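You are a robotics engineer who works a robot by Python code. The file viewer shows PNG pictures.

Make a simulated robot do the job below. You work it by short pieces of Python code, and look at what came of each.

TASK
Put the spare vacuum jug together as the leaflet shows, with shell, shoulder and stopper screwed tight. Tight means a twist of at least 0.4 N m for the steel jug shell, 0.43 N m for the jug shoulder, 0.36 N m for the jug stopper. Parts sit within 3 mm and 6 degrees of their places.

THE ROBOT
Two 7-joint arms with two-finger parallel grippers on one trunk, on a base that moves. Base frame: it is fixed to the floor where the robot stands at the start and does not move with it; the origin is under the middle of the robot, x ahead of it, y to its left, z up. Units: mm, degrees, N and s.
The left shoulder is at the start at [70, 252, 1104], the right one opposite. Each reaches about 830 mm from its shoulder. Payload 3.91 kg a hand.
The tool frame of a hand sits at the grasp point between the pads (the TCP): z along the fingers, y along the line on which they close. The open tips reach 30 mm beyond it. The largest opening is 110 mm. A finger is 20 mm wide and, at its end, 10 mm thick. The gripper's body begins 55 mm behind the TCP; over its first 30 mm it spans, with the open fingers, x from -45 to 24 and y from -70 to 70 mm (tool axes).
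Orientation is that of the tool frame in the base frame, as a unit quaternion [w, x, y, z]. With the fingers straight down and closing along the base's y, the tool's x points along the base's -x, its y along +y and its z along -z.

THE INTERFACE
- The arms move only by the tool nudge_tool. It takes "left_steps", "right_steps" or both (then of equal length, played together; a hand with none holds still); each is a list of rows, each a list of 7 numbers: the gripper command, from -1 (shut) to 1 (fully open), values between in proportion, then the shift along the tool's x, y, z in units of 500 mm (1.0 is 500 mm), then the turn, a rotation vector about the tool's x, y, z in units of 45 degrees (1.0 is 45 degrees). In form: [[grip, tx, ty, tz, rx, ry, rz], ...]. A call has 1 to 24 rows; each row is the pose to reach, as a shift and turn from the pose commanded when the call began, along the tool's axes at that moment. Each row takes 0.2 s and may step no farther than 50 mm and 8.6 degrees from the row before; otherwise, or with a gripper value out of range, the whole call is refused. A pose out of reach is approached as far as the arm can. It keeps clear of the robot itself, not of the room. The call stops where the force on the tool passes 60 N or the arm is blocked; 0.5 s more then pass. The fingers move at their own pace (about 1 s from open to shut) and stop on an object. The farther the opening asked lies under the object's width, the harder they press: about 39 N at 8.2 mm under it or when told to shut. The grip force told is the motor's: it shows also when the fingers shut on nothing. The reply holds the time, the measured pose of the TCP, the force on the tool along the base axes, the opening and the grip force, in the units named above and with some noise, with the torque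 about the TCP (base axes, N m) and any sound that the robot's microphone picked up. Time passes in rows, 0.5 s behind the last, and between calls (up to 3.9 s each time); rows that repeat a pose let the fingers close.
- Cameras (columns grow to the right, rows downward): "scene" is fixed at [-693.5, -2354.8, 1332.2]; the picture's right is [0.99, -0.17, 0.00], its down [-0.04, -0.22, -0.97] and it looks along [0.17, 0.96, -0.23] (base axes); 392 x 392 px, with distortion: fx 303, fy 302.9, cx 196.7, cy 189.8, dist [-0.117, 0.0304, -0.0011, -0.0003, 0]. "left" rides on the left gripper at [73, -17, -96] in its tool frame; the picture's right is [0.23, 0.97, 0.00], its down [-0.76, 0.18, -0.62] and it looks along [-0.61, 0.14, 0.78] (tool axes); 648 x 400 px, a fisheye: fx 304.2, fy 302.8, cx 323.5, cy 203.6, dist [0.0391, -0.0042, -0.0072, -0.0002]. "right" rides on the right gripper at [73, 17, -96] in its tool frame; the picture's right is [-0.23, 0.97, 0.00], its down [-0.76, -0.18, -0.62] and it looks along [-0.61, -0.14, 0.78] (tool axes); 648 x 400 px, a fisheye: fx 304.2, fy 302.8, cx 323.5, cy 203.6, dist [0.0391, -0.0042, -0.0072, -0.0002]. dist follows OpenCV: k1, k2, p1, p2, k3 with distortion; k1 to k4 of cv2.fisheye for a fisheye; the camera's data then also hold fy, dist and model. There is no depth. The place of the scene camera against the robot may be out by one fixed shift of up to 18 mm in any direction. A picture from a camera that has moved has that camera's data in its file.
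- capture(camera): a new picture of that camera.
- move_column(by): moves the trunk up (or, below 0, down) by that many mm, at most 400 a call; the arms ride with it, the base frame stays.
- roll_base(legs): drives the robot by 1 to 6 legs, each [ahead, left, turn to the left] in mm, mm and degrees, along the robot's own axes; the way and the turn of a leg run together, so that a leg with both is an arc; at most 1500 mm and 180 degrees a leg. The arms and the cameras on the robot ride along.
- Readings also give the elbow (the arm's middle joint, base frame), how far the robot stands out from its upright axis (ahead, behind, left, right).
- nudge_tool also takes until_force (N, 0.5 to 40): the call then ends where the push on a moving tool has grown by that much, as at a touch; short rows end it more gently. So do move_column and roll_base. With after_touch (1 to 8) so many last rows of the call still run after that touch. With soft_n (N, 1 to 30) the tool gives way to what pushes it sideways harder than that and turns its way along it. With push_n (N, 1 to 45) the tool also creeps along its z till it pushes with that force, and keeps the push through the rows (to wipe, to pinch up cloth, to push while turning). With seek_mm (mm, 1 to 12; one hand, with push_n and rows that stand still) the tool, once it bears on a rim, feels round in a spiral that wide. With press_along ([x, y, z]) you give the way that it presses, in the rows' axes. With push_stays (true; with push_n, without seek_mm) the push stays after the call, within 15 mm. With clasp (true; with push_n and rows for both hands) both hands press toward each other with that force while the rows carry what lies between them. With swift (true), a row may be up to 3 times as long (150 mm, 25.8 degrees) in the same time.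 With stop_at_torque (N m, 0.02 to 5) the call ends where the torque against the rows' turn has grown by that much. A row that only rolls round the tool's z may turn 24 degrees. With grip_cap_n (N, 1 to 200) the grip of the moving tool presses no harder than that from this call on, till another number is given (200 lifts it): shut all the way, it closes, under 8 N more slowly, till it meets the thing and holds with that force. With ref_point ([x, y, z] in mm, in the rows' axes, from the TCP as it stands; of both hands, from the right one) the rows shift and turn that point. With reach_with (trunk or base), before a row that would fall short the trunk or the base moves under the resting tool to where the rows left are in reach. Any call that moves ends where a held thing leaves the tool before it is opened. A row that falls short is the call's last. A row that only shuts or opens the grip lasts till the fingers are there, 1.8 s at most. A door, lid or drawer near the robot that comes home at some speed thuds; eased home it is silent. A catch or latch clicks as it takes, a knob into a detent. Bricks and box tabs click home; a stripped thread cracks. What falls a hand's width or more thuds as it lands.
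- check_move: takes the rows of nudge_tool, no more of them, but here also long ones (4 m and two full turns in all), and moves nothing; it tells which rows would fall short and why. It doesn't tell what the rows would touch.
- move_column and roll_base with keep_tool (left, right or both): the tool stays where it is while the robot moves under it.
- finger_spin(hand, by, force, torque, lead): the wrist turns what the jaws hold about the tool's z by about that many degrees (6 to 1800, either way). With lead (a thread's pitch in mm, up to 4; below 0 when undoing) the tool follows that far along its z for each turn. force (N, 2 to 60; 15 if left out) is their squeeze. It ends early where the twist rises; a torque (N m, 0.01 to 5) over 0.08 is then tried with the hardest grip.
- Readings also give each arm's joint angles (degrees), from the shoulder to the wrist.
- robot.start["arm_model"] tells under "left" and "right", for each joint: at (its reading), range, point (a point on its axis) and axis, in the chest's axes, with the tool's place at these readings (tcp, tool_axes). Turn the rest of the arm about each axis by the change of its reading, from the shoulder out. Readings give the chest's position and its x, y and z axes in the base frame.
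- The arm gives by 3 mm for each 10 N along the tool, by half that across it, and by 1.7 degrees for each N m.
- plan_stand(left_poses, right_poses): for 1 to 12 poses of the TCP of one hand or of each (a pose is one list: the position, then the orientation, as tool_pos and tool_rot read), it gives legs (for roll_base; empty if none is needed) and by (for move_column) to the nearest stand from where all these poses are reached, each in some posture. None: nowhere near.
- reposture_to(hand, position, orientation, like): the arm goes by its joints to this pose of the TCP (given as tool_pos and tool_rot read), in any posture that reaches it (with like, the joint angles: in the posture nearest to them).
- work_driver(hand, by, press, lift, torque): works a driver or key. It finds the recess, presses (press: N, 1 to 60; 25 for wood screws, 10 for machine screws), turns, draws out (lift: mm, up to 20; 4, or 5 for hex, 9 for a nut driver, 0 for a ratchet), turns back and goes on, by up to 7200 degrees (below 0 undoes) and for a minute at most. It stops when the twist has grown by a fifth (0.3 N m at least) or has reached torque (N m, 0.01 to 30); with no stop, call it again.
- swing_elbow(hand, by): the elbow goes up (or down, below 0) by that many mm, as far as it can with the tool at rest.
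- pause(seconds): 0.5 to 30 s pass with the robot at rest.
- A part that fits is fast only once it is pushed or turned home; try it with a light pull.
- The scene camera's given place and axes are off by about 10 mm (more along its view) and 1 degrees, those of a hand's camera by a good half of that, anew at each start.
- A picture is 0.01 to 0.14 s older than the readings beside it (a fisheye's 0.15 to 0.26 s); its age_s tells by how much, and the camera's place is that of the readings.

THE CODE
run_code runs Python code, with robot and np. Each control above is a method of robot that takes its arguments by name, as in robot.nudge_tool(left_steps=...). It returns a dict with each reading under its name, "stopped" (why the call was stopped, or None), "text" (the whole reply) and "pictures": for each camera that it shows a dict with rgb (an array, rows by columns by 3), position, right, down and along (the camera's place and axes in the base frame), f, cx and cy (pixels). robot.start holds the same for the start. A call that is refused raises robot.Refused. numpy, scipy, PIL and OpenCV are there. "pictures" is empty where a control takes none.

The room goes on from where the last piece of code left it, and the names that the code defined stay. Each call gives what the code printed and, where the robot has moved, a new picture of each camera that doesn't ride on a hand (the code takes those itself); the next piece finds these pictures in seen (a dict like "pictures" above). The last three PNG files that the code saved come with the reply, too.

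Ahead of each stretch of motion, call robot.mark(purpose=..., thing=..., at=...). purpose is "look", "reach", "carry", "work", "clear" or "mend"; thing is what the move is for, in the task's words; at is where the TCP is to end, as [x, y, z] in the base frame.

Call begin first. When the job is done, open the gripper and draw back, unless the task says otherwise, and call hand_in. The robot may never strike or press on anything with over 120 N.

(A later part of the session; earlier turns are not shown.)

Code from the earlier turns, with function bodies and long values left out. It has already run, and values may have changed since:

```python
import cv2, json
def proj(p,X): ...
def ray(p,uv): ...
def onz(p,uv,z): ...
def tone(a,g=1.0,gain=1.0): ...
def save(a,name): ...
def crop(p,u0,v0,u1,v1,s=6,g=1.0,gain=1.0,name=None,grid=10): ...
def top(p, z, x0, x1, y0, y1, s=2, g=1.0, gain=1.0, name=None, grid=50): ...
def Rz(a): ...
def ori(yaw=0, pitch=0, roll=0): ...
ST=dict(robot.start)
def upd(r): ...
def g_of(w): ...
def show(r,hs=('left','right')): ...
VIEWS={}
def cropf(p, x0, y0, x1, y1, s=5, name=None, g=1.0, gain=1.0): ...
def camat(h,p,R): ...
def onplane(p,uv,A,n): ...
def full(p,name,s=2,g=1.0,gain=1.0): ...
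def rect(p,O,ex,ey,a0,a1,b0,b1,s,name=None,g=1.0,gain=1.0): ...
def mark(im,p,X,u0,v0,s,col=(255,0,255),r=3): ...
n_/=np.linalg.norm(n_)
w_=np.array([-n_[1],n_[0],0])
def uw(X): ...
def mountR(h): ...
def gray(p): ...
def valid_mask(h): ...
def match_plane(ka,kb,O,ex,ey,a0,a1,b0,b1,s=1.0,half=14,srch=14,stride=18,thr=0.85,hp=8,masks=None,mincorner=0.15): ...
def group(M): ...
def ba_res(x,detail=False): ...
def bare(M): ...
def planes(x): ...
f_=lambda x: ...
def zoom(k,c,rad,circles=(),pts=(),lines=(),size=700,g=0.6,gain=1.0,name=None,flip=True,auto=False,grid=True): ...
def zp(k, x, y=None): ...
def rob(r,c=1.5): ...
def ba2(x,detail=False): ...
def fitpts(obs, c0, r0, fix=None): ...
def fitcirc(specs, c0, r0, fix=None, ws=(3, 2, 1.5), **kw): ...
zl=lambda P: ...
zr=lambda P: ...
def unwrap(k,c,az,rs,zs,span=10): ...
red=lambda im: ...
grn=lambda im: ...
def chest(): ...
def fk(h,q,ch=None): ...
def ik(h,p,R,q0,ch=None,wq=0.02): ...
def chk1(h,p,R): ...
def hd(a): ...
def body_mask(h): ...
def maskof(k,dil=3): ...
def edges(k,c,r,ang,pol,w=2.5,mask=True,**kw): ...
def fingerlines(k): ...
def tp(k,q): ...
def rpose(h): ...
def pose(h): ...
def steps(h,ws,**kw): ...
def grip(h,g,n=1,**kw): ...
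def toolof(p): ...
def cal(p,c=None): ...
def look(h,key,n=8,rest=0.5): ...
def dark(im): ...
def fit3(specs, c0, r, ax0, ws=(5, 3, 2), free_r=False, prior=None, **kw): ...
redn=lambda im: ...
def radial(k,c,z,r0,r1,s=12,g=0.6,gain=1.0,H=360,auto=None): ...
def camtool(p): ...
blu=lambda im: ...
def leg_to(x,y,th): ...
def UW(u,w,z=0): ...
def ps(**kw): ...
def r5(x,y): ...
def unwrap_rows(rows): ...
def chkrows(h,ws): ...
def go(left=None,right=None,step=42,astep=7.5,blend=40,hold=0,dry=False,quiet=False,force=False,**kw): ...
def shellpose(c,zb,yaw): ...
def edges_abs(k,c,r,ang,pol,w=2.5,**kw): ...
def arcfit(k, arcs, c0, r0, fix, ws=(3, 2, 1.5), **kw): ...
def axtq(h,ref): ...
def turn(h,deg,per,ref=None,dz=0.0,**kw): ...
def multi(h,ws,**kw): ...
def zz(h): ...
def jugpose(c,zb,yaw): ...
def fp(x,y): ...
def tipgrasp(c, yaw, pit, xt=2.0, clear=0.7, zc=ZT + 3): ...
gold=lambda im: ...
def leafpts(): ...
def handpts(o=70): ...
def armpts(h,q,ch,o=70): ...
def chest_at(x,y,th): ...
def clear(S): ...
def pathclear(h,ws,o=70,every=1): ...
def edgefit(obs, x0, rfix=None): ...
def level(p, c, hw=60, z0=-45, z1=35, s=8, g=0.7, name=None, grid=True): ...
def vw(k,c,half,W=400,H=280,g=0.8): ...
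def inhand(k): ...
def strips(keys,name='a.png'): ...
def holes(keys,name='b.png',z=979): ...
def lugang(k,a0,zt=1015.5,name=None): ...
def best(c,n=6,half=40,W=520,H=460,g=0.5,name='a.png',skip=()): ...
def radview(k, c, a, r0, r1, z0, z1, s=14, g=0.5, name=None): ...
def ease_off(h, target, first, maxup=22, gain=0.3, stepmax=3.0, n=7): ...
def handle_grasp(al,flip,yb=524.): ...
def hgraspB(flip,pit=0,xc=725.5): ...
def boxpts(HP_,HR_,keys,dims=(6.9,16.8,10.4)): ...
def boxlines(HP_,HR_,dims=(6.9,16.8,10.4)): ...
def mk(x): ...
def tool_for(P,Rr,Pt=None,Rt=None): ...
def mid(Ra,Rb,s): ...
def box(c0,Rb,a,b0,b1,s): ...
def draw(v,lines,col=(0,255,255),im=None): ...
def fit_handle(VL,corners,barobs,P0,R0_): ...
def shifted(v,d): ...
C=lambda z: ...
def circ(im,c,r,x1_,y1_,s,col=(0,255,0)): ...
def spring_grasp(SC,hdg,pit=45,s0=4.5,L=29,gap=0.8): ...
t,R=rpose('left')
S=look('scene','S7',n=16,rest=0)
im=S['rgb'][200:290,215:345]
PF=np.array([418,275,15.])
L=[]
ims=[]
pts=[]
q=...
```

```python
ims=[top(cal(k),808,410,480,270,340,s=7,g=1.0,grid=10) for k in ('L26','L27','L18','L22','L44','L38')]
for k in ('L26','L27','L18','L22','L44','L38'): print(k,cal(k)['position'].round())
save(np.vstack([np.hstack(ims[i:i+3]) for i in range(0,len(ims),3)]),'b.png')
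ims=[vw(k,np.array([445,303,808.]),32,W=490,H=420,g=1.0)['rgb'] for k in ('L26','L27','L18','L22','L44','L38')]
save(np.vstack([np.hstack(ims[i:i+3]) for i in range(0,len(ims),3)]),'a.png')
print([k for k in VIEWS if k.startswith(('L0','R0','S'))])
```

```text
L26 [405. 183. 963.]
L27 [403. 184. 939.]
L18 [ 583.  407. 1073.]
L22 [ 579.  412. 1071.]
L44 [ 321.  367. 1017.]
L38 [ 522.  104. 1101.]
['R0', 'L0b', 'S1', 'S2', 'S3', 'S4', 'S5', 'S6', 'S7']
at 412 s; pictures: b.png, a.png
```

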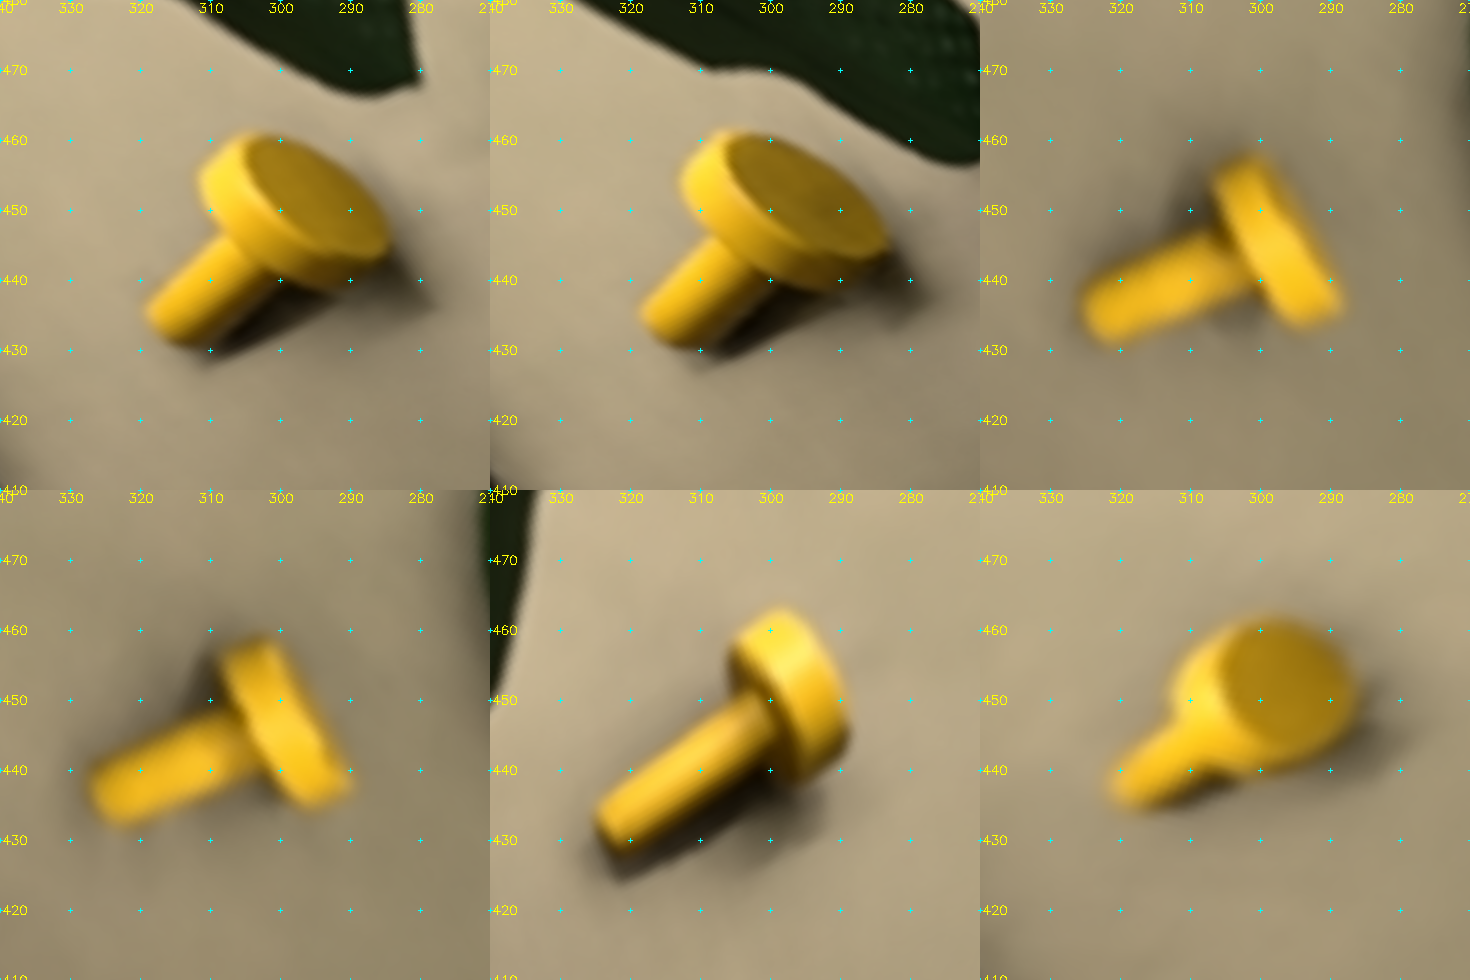

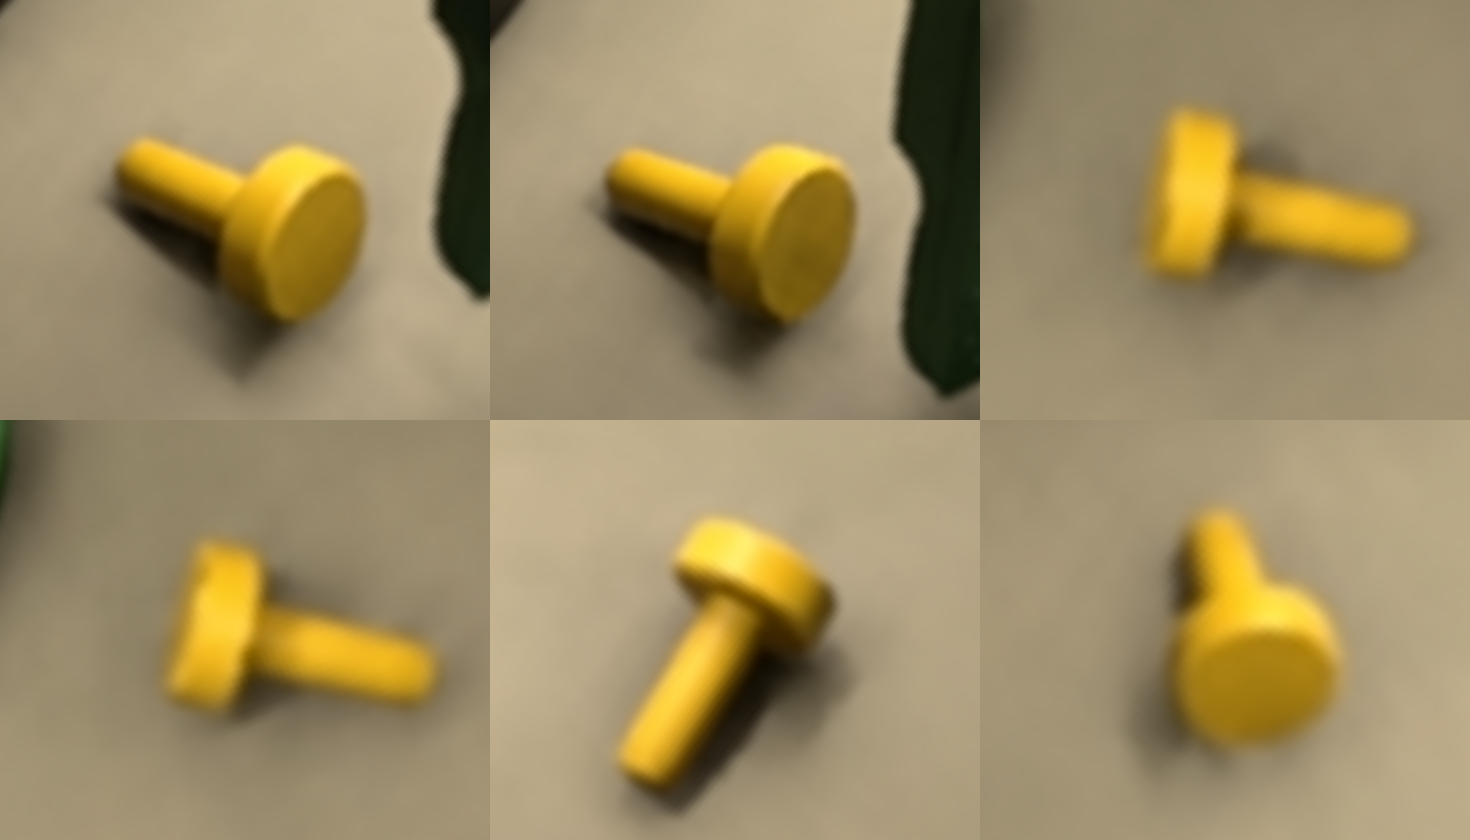

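```python
for yw in (21.7,50,-10):
  for pit in (0,45,60):
    R=ori(yw,pit); p=UW(490,100,22)-R[:,2]*22
    print(yw,pit,p.round(),'L:',ps(left=[(p,R)])[:330]); 
R=ori(21.7,45); p=UW(490,100,22)-R[:,2]*22
print('R:',ps(right=[(p,R)]))
print(chkrows('left',[(np.array([400,270,700.]),R),(p,R)]))
S=VIEWS['S7']
for name,uv in (('side panel front foot',(215+972/11,200+878/11)),('side panel front foot L',(215+935/11,200+862/11)),('plinth/floor at tile',(215+760/11,200+755/11)),('plinth/floor 2',(215+550/11,200+647/11)),('plinth/floor3',(215+425/11,200+612/11)),('plunger foot',(215+510/11,200+628/11)),('tile corner',(215+515/11,200+668/11)),('tile corner2',(215+528/11,200+862/11)),('tile corner3',(215+715/11,200+772/11)),('toe R',(215+470/11,200+852/11))):
    X=onz(S,np.array(uv)-0.45,0); print(name,X.round(),round(X@n_),round(X@w_))
```

```text
21.7 0 [418. 274.  44.] L: legs: [] | by: -300.0
21.7 45 [404. 268.  38.] L: legs: None | by: None
21.7 60 [401. 267.  33.] L: legs: None | by: None
50 0 [418. 274.  44.] L: legs: [] | by: -300.0
50 45 [408. 262.  38.] L: legs: None | by: None
50 60 [406. 259.  33.] L: legs: None | by: None
-10 0 [418. 274.  44.] L: legs: [] | by: -300.0
-10 45 [403. 277.  38.] L: legs: None | by: None
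-10 60 [400. 277.  33.] L: legs: None | by: None
R: legs: None | by: None
left hand would fall short: row 1, 2 (row 1: joint 4 at its end (1 is at the shoulder); short by 313.0 mm and 10.0 degrees; no clear posture reaches the last pose from here; with reach_with the robot looks for a place from which the rows are in reach)
side panel front foot [ 605. -239.    0.] 474 -446
side panel front foot L [ 589. -210.    0.] 469 -413
plinth/floor at tile [531. -13.   0.] 488 -209
plinth/floor 2 [435. 217.   0.] 484 41
plinth/floor3 [349. 308.   0.] 438 157
plunger foot [414. 261.   0.] 481 90
tile corner [388. 183.   0.] 428 27
tile corner2 [ 271. -142.    0.] 200 -233
tile corner3 [481. -33.   0.] 434 -209
toe R [ 232. -118.    0.] 172 -195
at 412 s; pictures: scene
```

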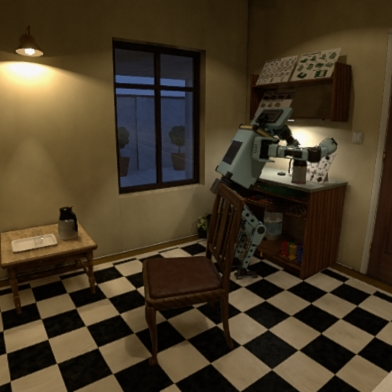

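```python
for pit in (10,20,25,30,35,40):
    R=ori(21.7,pit); p=UW(475,90,22)-R[:,2]*22
    print(pit,p.round(),'L:',ps(left=[(p,R)])[:200],'R:',ps(right=[(p,R)])[:200])
for pit in (20,30,40,50):
    R=ori(201.7,-pit); p=UW(475,90,22)-R[:,2]*22
    print(-pit,p.round(),'L:',ps(left=[(p,R)])[:200],'R:',ps(right=[(p,R)])[:200])
ims=[top(VIEWS['S7'],0,-1100,900,-1200,1100,s=0.35,g=0.55,gain=1.2,grid=200),top(cal('L78'),0,-1100,900,-1200,1100,s=0.35,g=0.6,grid=200),top(cal('L80'),0,-1100,900,-1200,1100,s=0.35,g=0.6,grid=200),top(cal('R0'),0,-1100,900,-1200,1100,s=0.35,g=0.6,grid=200)]
save(np.vstack([np.hstack(ims[:2]),np.hstack(ims[2:])]),'a.png')
```

```text
10 [405. 258.  44.] L: legs: [] | by: -300.0 R: legs: [[0.0, 0.0, 90.0]] | by: -300.0
20 [401. 256.  43.] L: legs: [] | by: -300.0 R: legs: [[-150.0, 225.0, 0.0], [0.0, 0.0, 60.0]] | by: -300.0
25 [399. 256.  42.] L: legs: [[-75.0, 0.0, 0.0]] | by: -300.0 R: legs: [[-150.0, 225.0, 0.0], [0.0, 0.0, 60.0]] | by: -300.0
30 [398. 255.  41.] L: legs: [[-75.0, 0.0, 0.0]] | by: -300.0 R: legs: [[-150.0, 150.0, 0.0], [0.0, 0.0, 60.0]] | by: -300.0
35 [396. 255.  40.] L: legs: [[-75.0, 0.0, 0.0], [0.0, 0.0, -15.0]] | by: -300.0 R: legs: [[-150.0, 150.0, 0.0], [0.0, 0.0, 60.0]] | by: -300.0
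40 [395. 254.  39.] L: legs: None | by: None R: legs: None | by: None
-20 [401. 256.  43.] L: legs: [] | by: -300.0 R: legs: [[-150.0, 225.0, 0.0], [0.0, 0.0, 60.0]] | by: -300.0
-30 [398. 255.  41.] L: legs: [] | by: -300.0 R: legs: [[-150.0, 225.0, 0.0], [0.0, 0.0, 60.0]] | by: -300.0
-40 [395. 254.  39.] L: legs: None | by: None R: legs: None | by: None
-50 [392. 253.  36.] L: legs: None | by: None R: legs: None | by: None
at 412 s; pictures: scene, a.png
```

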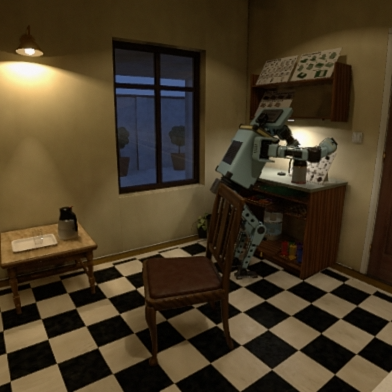

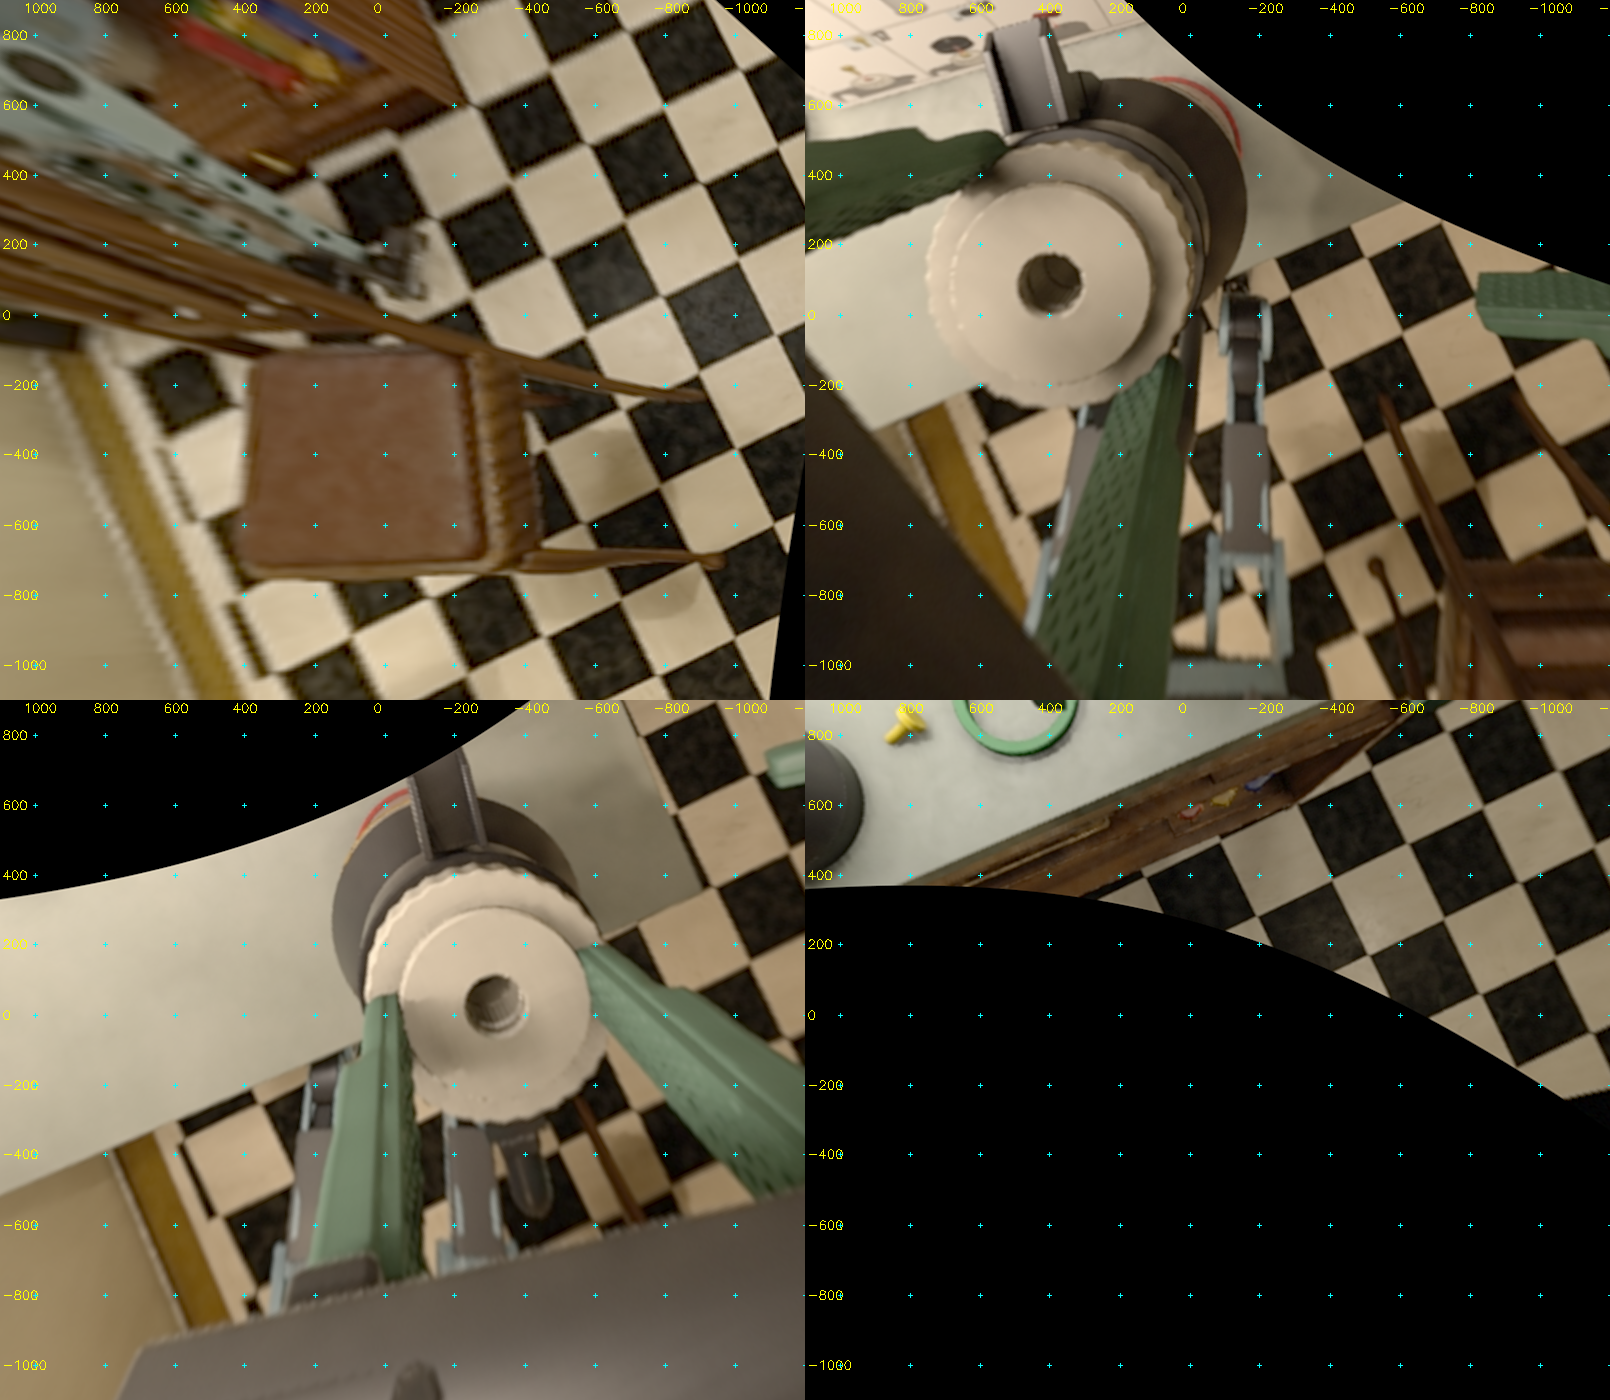

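```python
robot.mark(purpose='mend',thing='yellow plunger that fell to the floor',at=[260,60,1090])
t,R=rpose('left'); tr,Rr=rpose('right')
r=go(left=[(t+np.array([-10,0,28.]),R,g_of(30)),(np.array([540,60,1100.]),ori(8,38),g_of(36))],right=[(np.array([600,-260,1020.]),ori(95,45),g_of(70))],blend=20)
look('left','L88',rest=0)
r=upd(robot.roll_base(legs=[leg_to(-135,-20,0.9)])); show(r); print(r['robot x, y, heading'],r['stands out'])
```

```text
t 413.7 stopped: None
  left [538.2, 59.5, 1102.4] z [0.614, 0.08, -0.785] yaw 7.5 F [0.0, 0.2, 0.2] T [-0.02, 0.01, 0.01] open 35.6 gf 0.0 
     q [144.9, 25.1, -82.6, 130.6, 83.7, -102.8, 109.6] elb [479.9, 343.9, 1244.6]
  right [599.9, -257.4, 1020.2] z [-0.058, 0.707, -0.705] yaw 94.9 F [0.1, -1.3, -0.1] T [0.0, 0.02, 0.0] open 70.2 gf 0.1 
     q [113.0, 68.1, -73.7, 109.1, 127.4, -73.1, -55.2] elb [365.3, -574.2, 1095.7]
  >> left joints allow a turn about the tool's z of: [280.0, -60.0]
  >> right joints allow a turn about the tool's z of: [250.0, -120.0]
  >> stops so far: 2
t 415.9 stopped: None
  left [271.7, 64.1, 1101.8] z [0.612, 0.083, -0.787] yaw 7.8 F [-0.2, -0.5, -0.1] T [0.0, -0.02, -0.03] open 35.6 gf 0.1 
     q [144.8, 25.1, -82.7, 130.5, 83.6, -102.8, 109.6] elb [212.9, 350.0, 1243.9]
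  right [332.4, -254.0, 1020.1] z [-0.065, 0.708, -0.703] yaw 95.3 F [0.5, 0.3, 0.5] T [-0.01, -0.05, -0.01] open 70.2 gf 0.1 
     q [113.0, 68.0, -73.7, 109.0, 127.5, -73.3, -55.4] elb [99.5, -568.7, 1095.7]
  >> stops so far: 2
[-133.6, -20.8, 1.2] [522.0, 301.0, 430.0, 622.0]
at 416 s; pictures: scene
```

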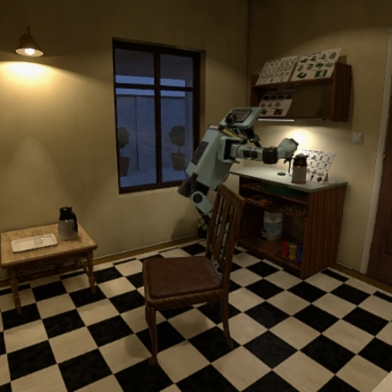

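```python
look('left','L89'); look('right','R80',rest=0); look('scene','S8',rest=0)
full(cal('L89'),'a.png',g=0.6); full(cal('R80'),'b.png',g=0.6)
print(proj(cal('L89'),np.array([400,230,15.])),proj(cal('R80'),np.array([400,230,15.])))
im=VIEWS['S8']['rgb'][90:300,150:360]; save(tone(cv2.resize(im,None,fx=6,fy=6,interpolation=cv2.INTER_CUBIC),0.6,1.2),'c.png')
```

```text
[ 412.33 -121.59] [260.45 -71.25]
at 416 s; pictures: scene, a.png, b.png, c.png
```

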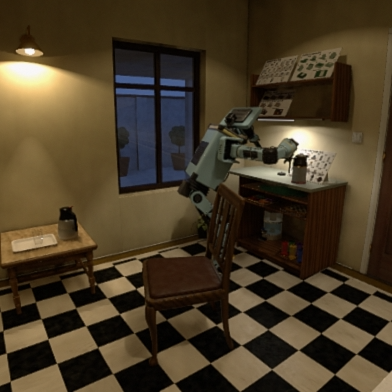

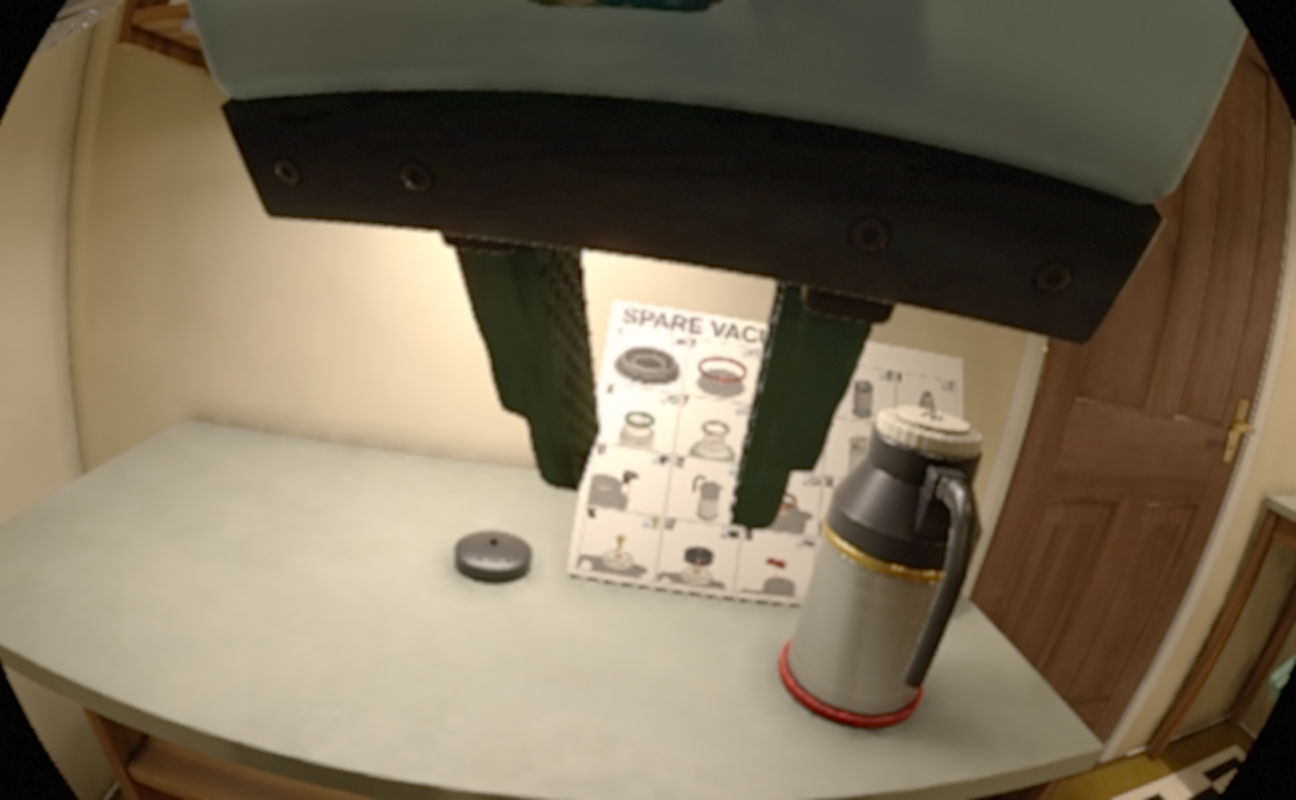

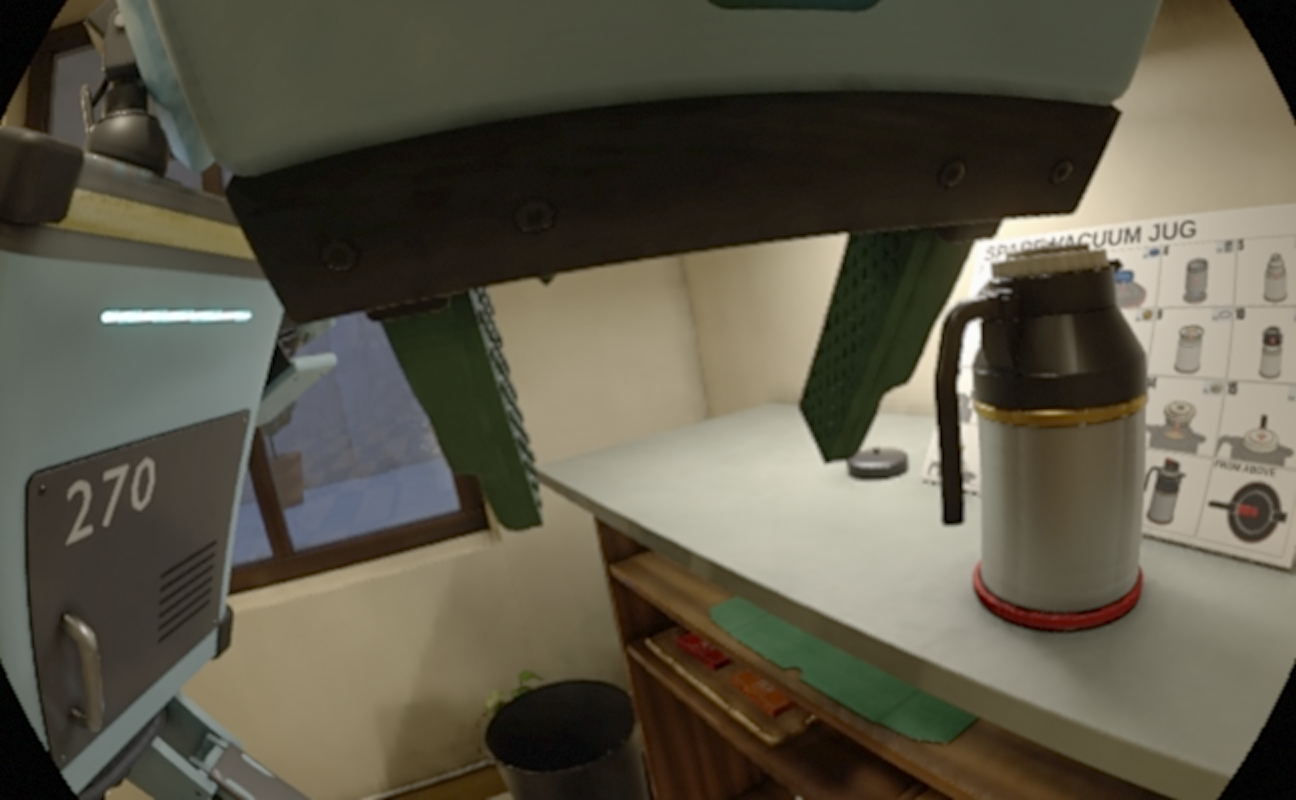

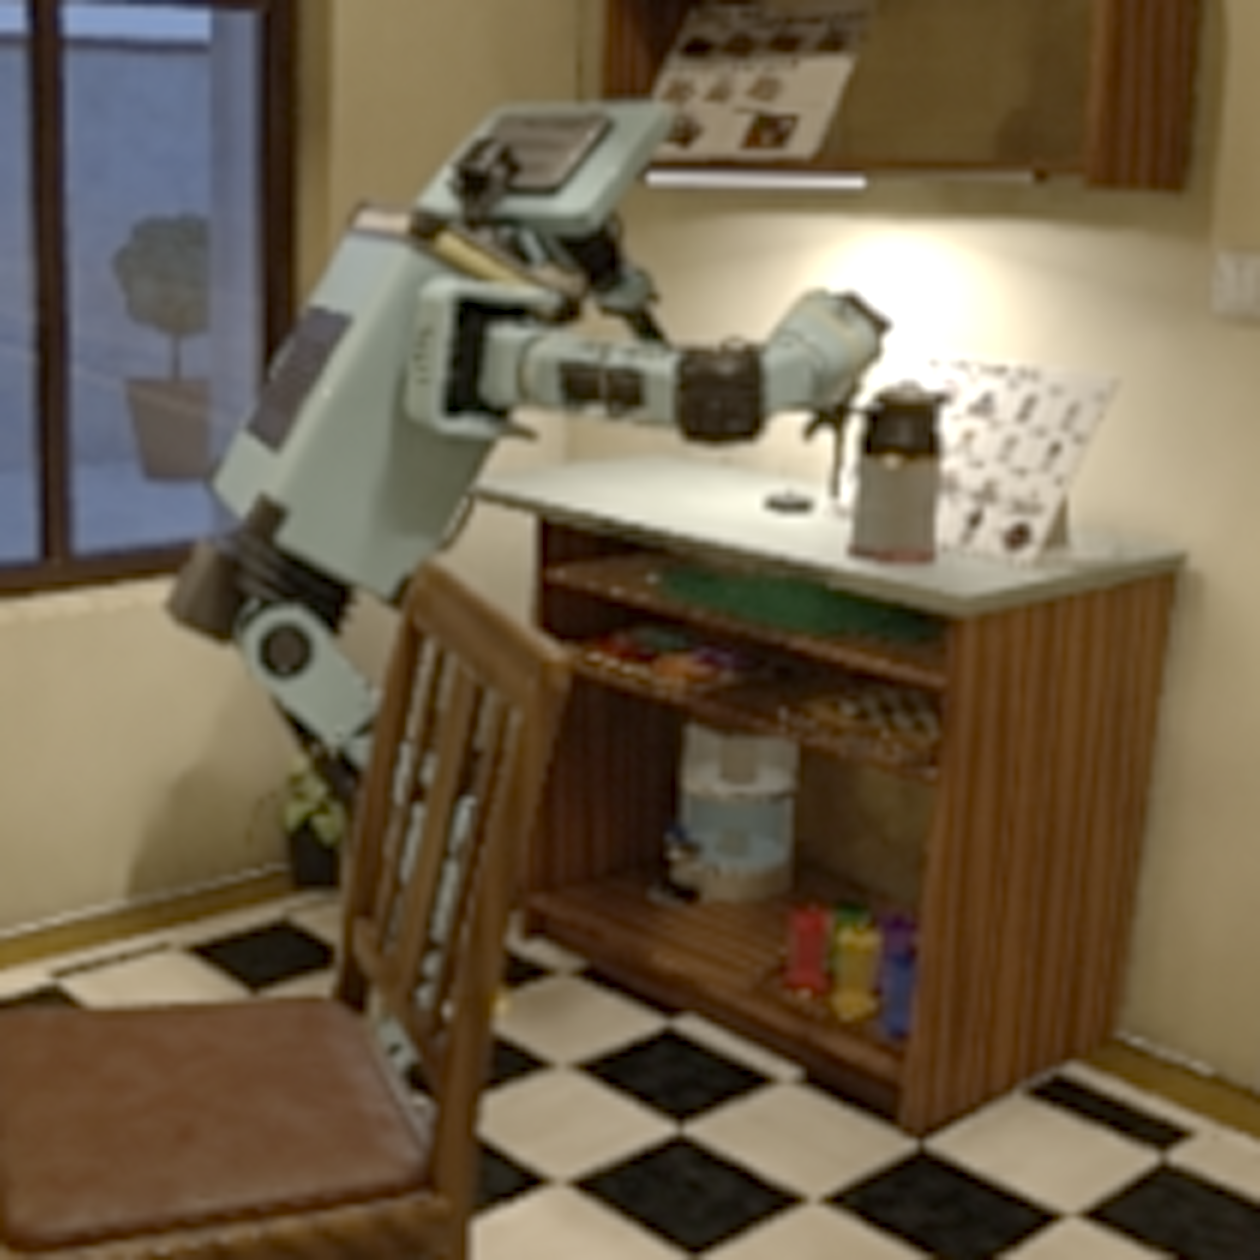

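```python
S=look('scene','S9',n=16,rest=0)
a=crop(S,215,235,285,285,s=11,g=0.6,gain=1.2); b=crop(VIEWS['S7'],215,235,285,285,s=11,g=0.6,gain=1.2); c=crop(VIEWS['S1'],215,235,285,285,s=11,g=0.6,gain=1.2); d=crop(VIEWS['S5'],215,235,285,285,s=11,g=0.6,gain=1.2)
save(np.vstack([np.hstack([a,b]),np.hstack([c,d])]),'a.png')
X=onz(S,np.array([232.6,256.7]),10); print(X,X@n_,X@w_)
```

```text
[128.45 294.05  10.  ] 228.04744146465154 225.73766453240123
at 416 s; pictures: a.png
```

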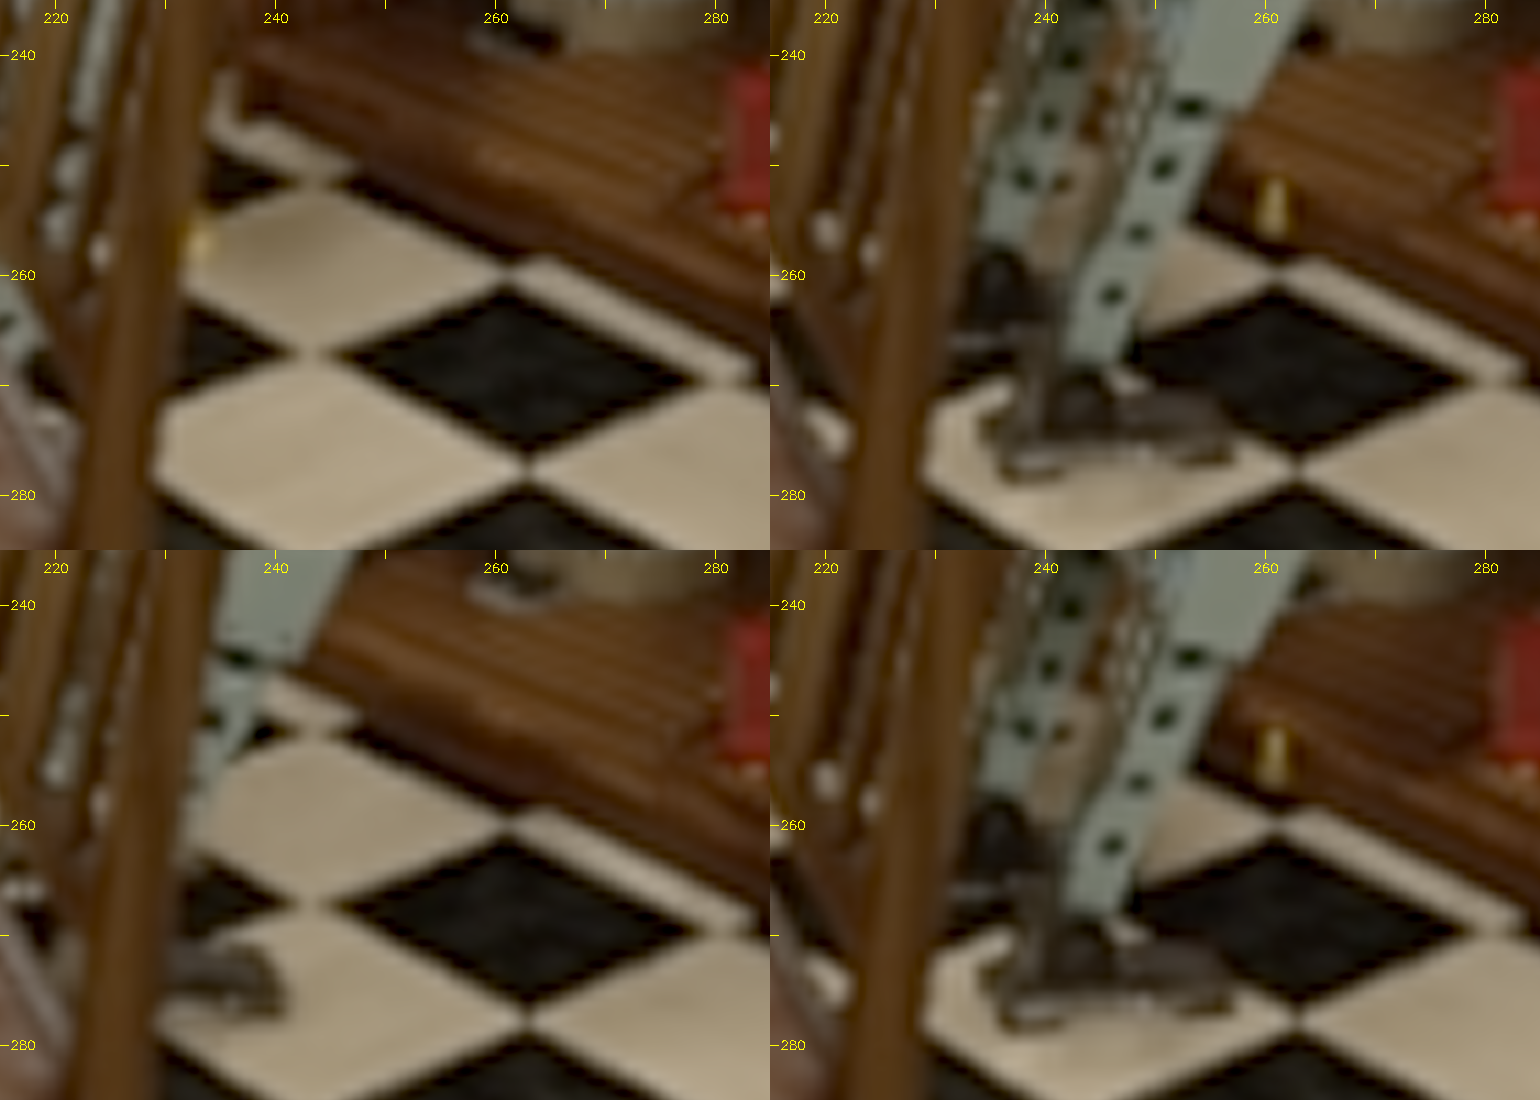

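```python
def torob(X,b): return Rz(-b[2])@(X-np.array([b[0],b[1],0]))
b7=(132.1,-23.9,0.9); b9=(-133.6,-20.8,1.2)
for u9 in (231.5,232.2,232.8):
    A=[];B=[]
    for Sx,uv,b in ((VIEWS['S7'],(260.9,254.0),b7),(VIEWS['S9'],(u9,256.9),b9)):
        o=torob(Sx['position'],b); d=Rz(-b[2])@ray(Sx,np.array(uv)); M=np.eye(3)-np.outer(d,d); A.append(M); B.append(M@o)
    X=np.linalg.lstsq(np.vstack(A),np.concatenate(B),rcond=None)[0]; print(u9,X.round(),np.abs(np.vstack(A)@X-np.concatenate(B)).max().round(1))
for z in (0,40,80,120,160,200): print(z,torob(onz(VIEWS['S7'],np.array([260.9,254.0]),z),b7).round(),torob(onz(VIEWS['S9'],np.array([232.3,256.9]),z),b9).round())
# earlier hand pictures that show the robot's left foot
V=best(np.array([330,90,60.]),n=9,half=260,W=520,H=400,g=0.6,skip=[k for k in VIEWS if k[0]=='L' and (not k[1:].isdigit() or int(k[1:])<46) or k[0]=='R' and int(k[1:].rstrip('abc'))<36])
```

```text
231.5 [138. -53. 194.] 2.1
232.2 [163.   3. 165.] 2.3
232.8 [185.  54. 140.] 2.6
0 [310. 338.   0.] [271. 325.   0.]
40 [275. 259.  40.] [244. 246.  40.]
80 [239. 179.  80.] [218. 166.  80.]
120 [204.  99. 120.] [192.  87. 120.]
160 [169.  19. 160.] [165.   8. 160.]
200 [134. -60. 200.] [139. -72. 200.]
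[(993, 'R66', [648.0, -273.0, 928.0]), (1020, 'R65', [648.0, -277.0, 956.0]), (1062, 'L64', [797.0, 492.0, 926.0]), (1093, 'L63', [799.0, 488.0, 963.0]), (1135, 'L55', [673.0, -14.0, 1137.0]), (1151, 'L52', [601.0, -126.0, 1158.0]), (1157, 'L53', [660.0, -106.0, 1151.0]), (1164, 'L80', [677.0, -19.0, 1165.0]), (1166, 'L61', [728.0, -4.0, 1152.0])]
at 416 s; pictures: a.png
```

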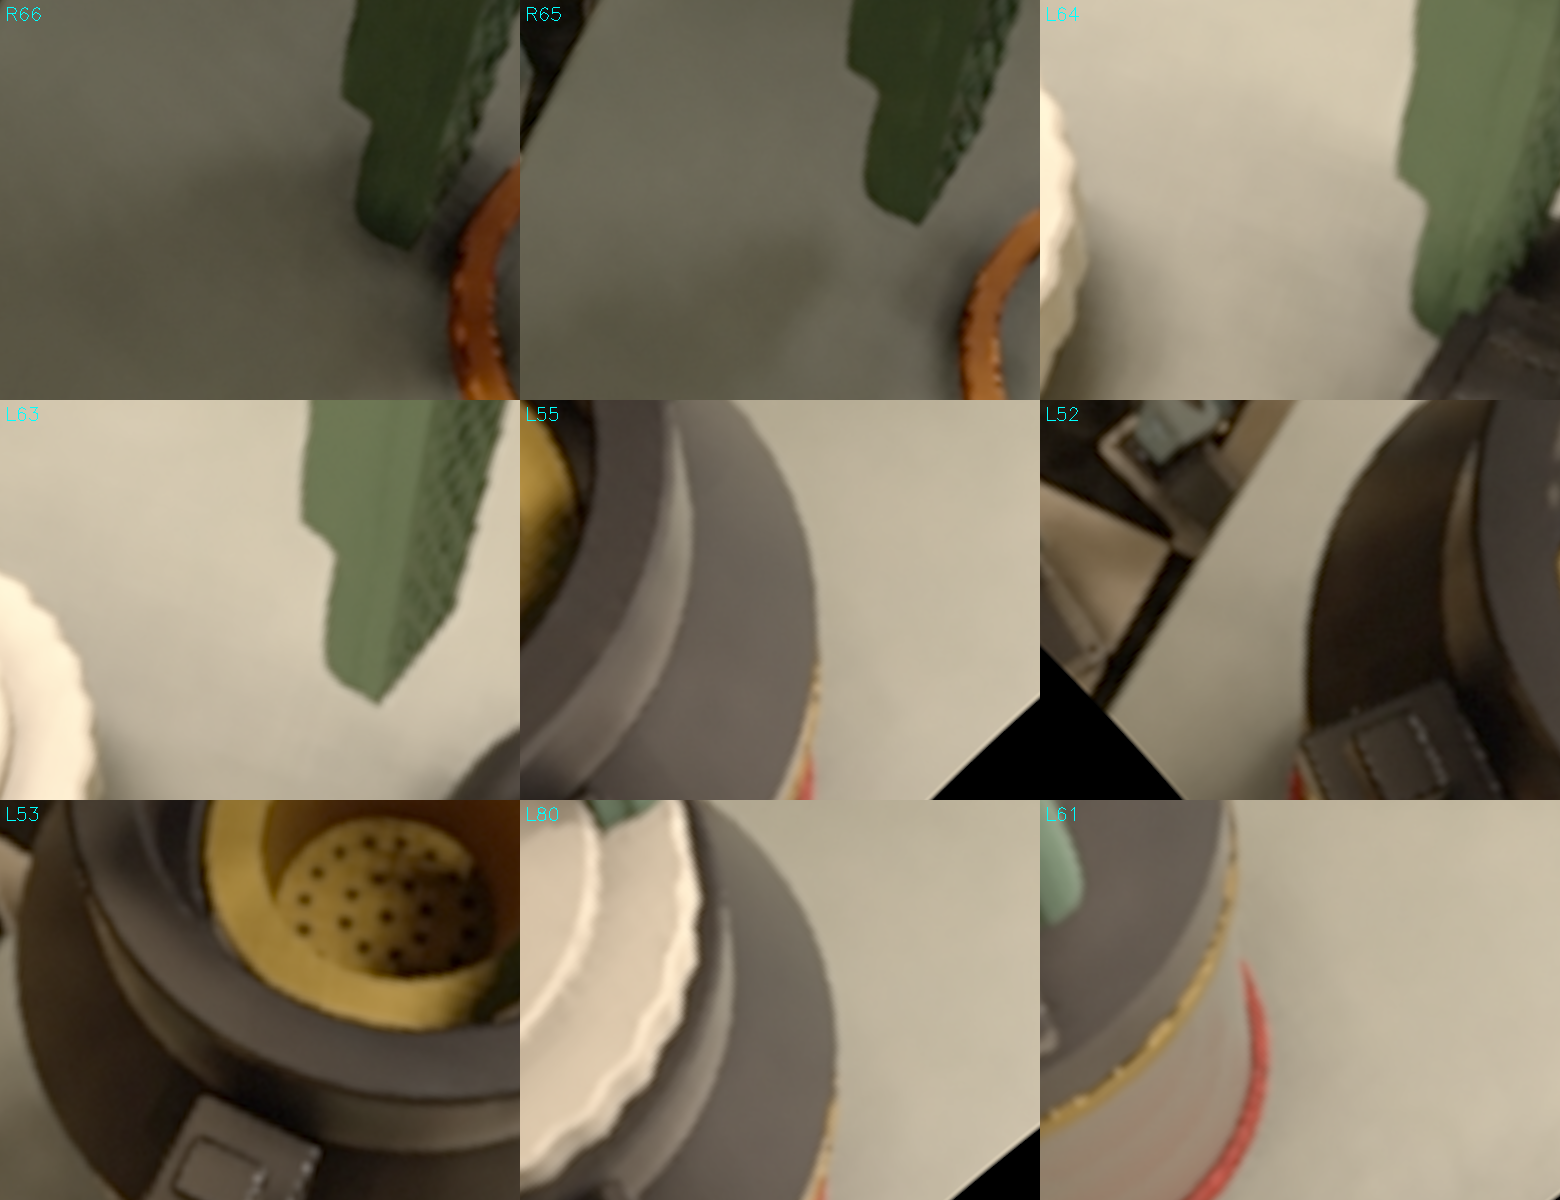

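```python
def RB(x,y,z):
    b=ST['robot x, y, heading']; return Rz(b[2])@np.array([x,y,z],float)+np.array([b[0],b[1],0])
wl=[(RB(400,170,900),ori(-30,15),g_of(50)),(RB(380,200,620),ori(-95,0),g_of(60))]
pathclear('left',wl,every=2); go(left=wl,dry=True)
for p_,R_ in ((RB(180,10,190),ori(180,35)),(RB(165,10,190),ori(-90,0)),(RB(180,10,190),ori(0,-35)),(RB(175,20,190),ori(-135,30))):
    print(ps(left=[(p_,R_)]))
```

```text
[ 271.   72. 1084.] [470. 629. 279. 274.] [ 143.   28.  -83.  133.   83. -100.  106.] 0.0
[ 268.  102. 1020.] [432. 624. 215. 284.] [135.  38. -87. 138.  78. -92.  91.] 0.0
[265. 132. 954.] [400. 635. 151. 305.] [127.  47. -92. 139.  75. -83.  72.] 0.0
[261. 157. 890.] [381. 637.  94. 315.] [120.  52. -98. 136.  73. -76.  52.] 0.0
[257. 165. 830.] [356. 634.  65. 309.] [ 115.   52. -104.  133.   68.  -71.   37.] 0.0
[253. 171. 770.] [343. 636.  51. 300.] [ 110.   50. -110.  127.   63.  -66.   22.] 0.0
[248. 178. 711.] [346. 633.  37. 295.] [ 106.   46. -115.  120.   60.  -61.    8.] 0.0
[244. 184. 651.] [359. 630.  33. 294.] [ 103.   41. -120.  112.   58.  -57.   -6.] 0.0
[242. 187. 620.] [366. 629.  27. 296.] [ 100.   38. -123.  107.   57.  -55.  -13.] 0.0
17 rows: every row is in reach
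legs: [[0.0, -75.0, 0.0]] | by: -300.0
legs: [[-75.0, 0.0, 0.0]] | by: -300.0
legs: [[-75.0, -150.0, 0.0]] | by: -300.0
legs: [[-75.0, 0.0, 0.0]] | by: -300.0
at 416 s; pictures: scene
```

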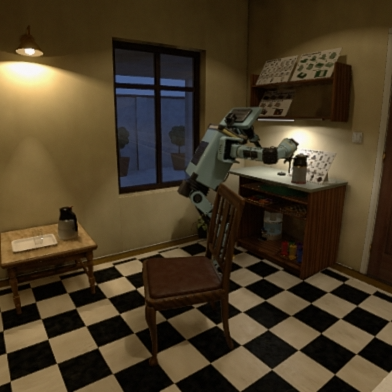

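```python
wl=[(RB(370,190,900),ori(-30,15),g_of(50)),(RB(335,220,600),ori(-95,0),g_of(60))]
robot.mark(purpose='mend',thing='yellow plunger that fell off the counter',at=[float(v) for v in wl[-1][0]])
r=go(left=wl)
look('left','L90'); full(cal('L90'),'a.png',g=0.55)
```

```text
t 420.5 stopped: None
  left [195.9, 205.6, 598.7] z [-0.001, 0.001, -1.0] yaw -95.1 F [0.0, -0.7, -0.4] T [0.01, -0.01, 0.03] open 59.5 gf 0.1 
     q [96.2, 42.5, -124.7, 111.0, 48.6, -53.9, -8.2] elb [160.2, 441.3, 983.9]
  >> left joints allow a turn about the tool's z of: [180.0, -260.0]
  >> stops so far: 2
at 421 s; pictures: scene, a.png
```

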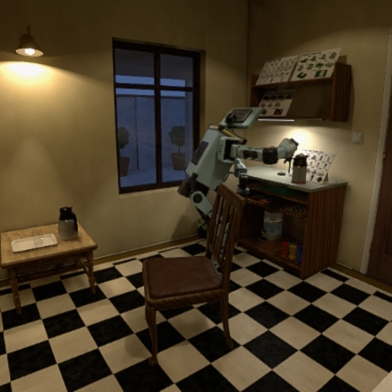

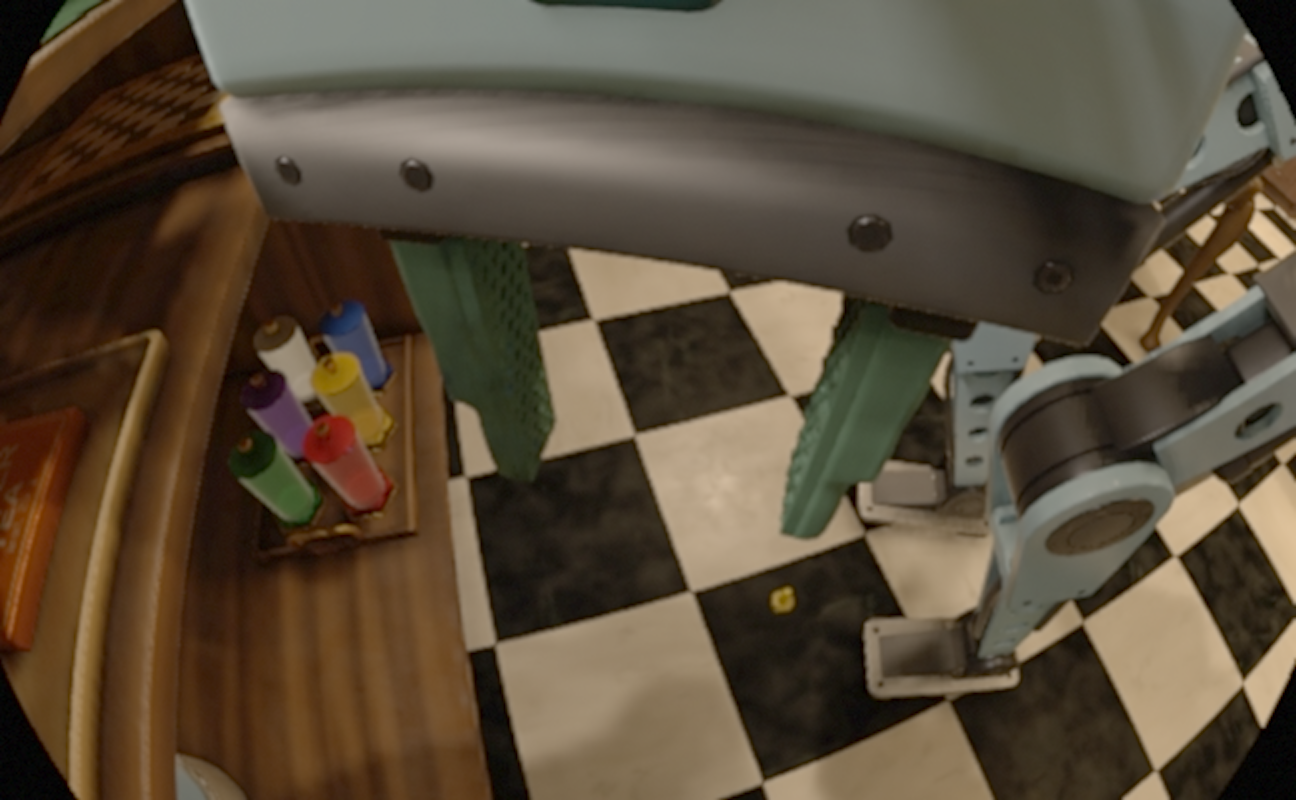

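```python
p=cal('L90'); uv=np.array([647.5-783/2+0.25,399.5-600/2+0.25])
S=look('scene','S10',n=16,rest=0)
a=crop(p,uv[0]-20,uv[1]-20,uv[0]+20,uv[1]+20,s=16,g=0.7,grid=0)[::-1,::-1]; b=crop(S,215,237,255,277,s=16,g=0.6,gain=1.2)
save(np.hstack([a,b]),'a.png')
b9=ST['robot x, y, heading']
for z in (0,20,80,120,140,160,180,200): 
    X=onz(p,uv,z); print(z,X.round(),torob(X,b9).round(),proj(S,X).round(1))
```

```text
0 [63. 21.  0.] [198.  38.   0.] [234.1 271.3]
20 [66. 28. 20.] [201.  45.  20.] [234.3 268.9]
80 [77. 51. 80.] [213.  67.  80.] [235.  261.7]
120 [ 84.  66. 120.] [220.  82. 120.] [235.4 256.9]
140 [ 88.  73. 140.] [224.  89. 140.] [235.7 254.5]
160 [ 92.  81. 160.] [228.  97. 160.] [235.9 252.1]
180 [ 95.  88. 180.] [231. 104. 180.] [236.1 249.7]
200 [ 99.  96. 200.] [235. 112. 200.] [236.3 247.3]
at 421 s; pictures: a.png
```

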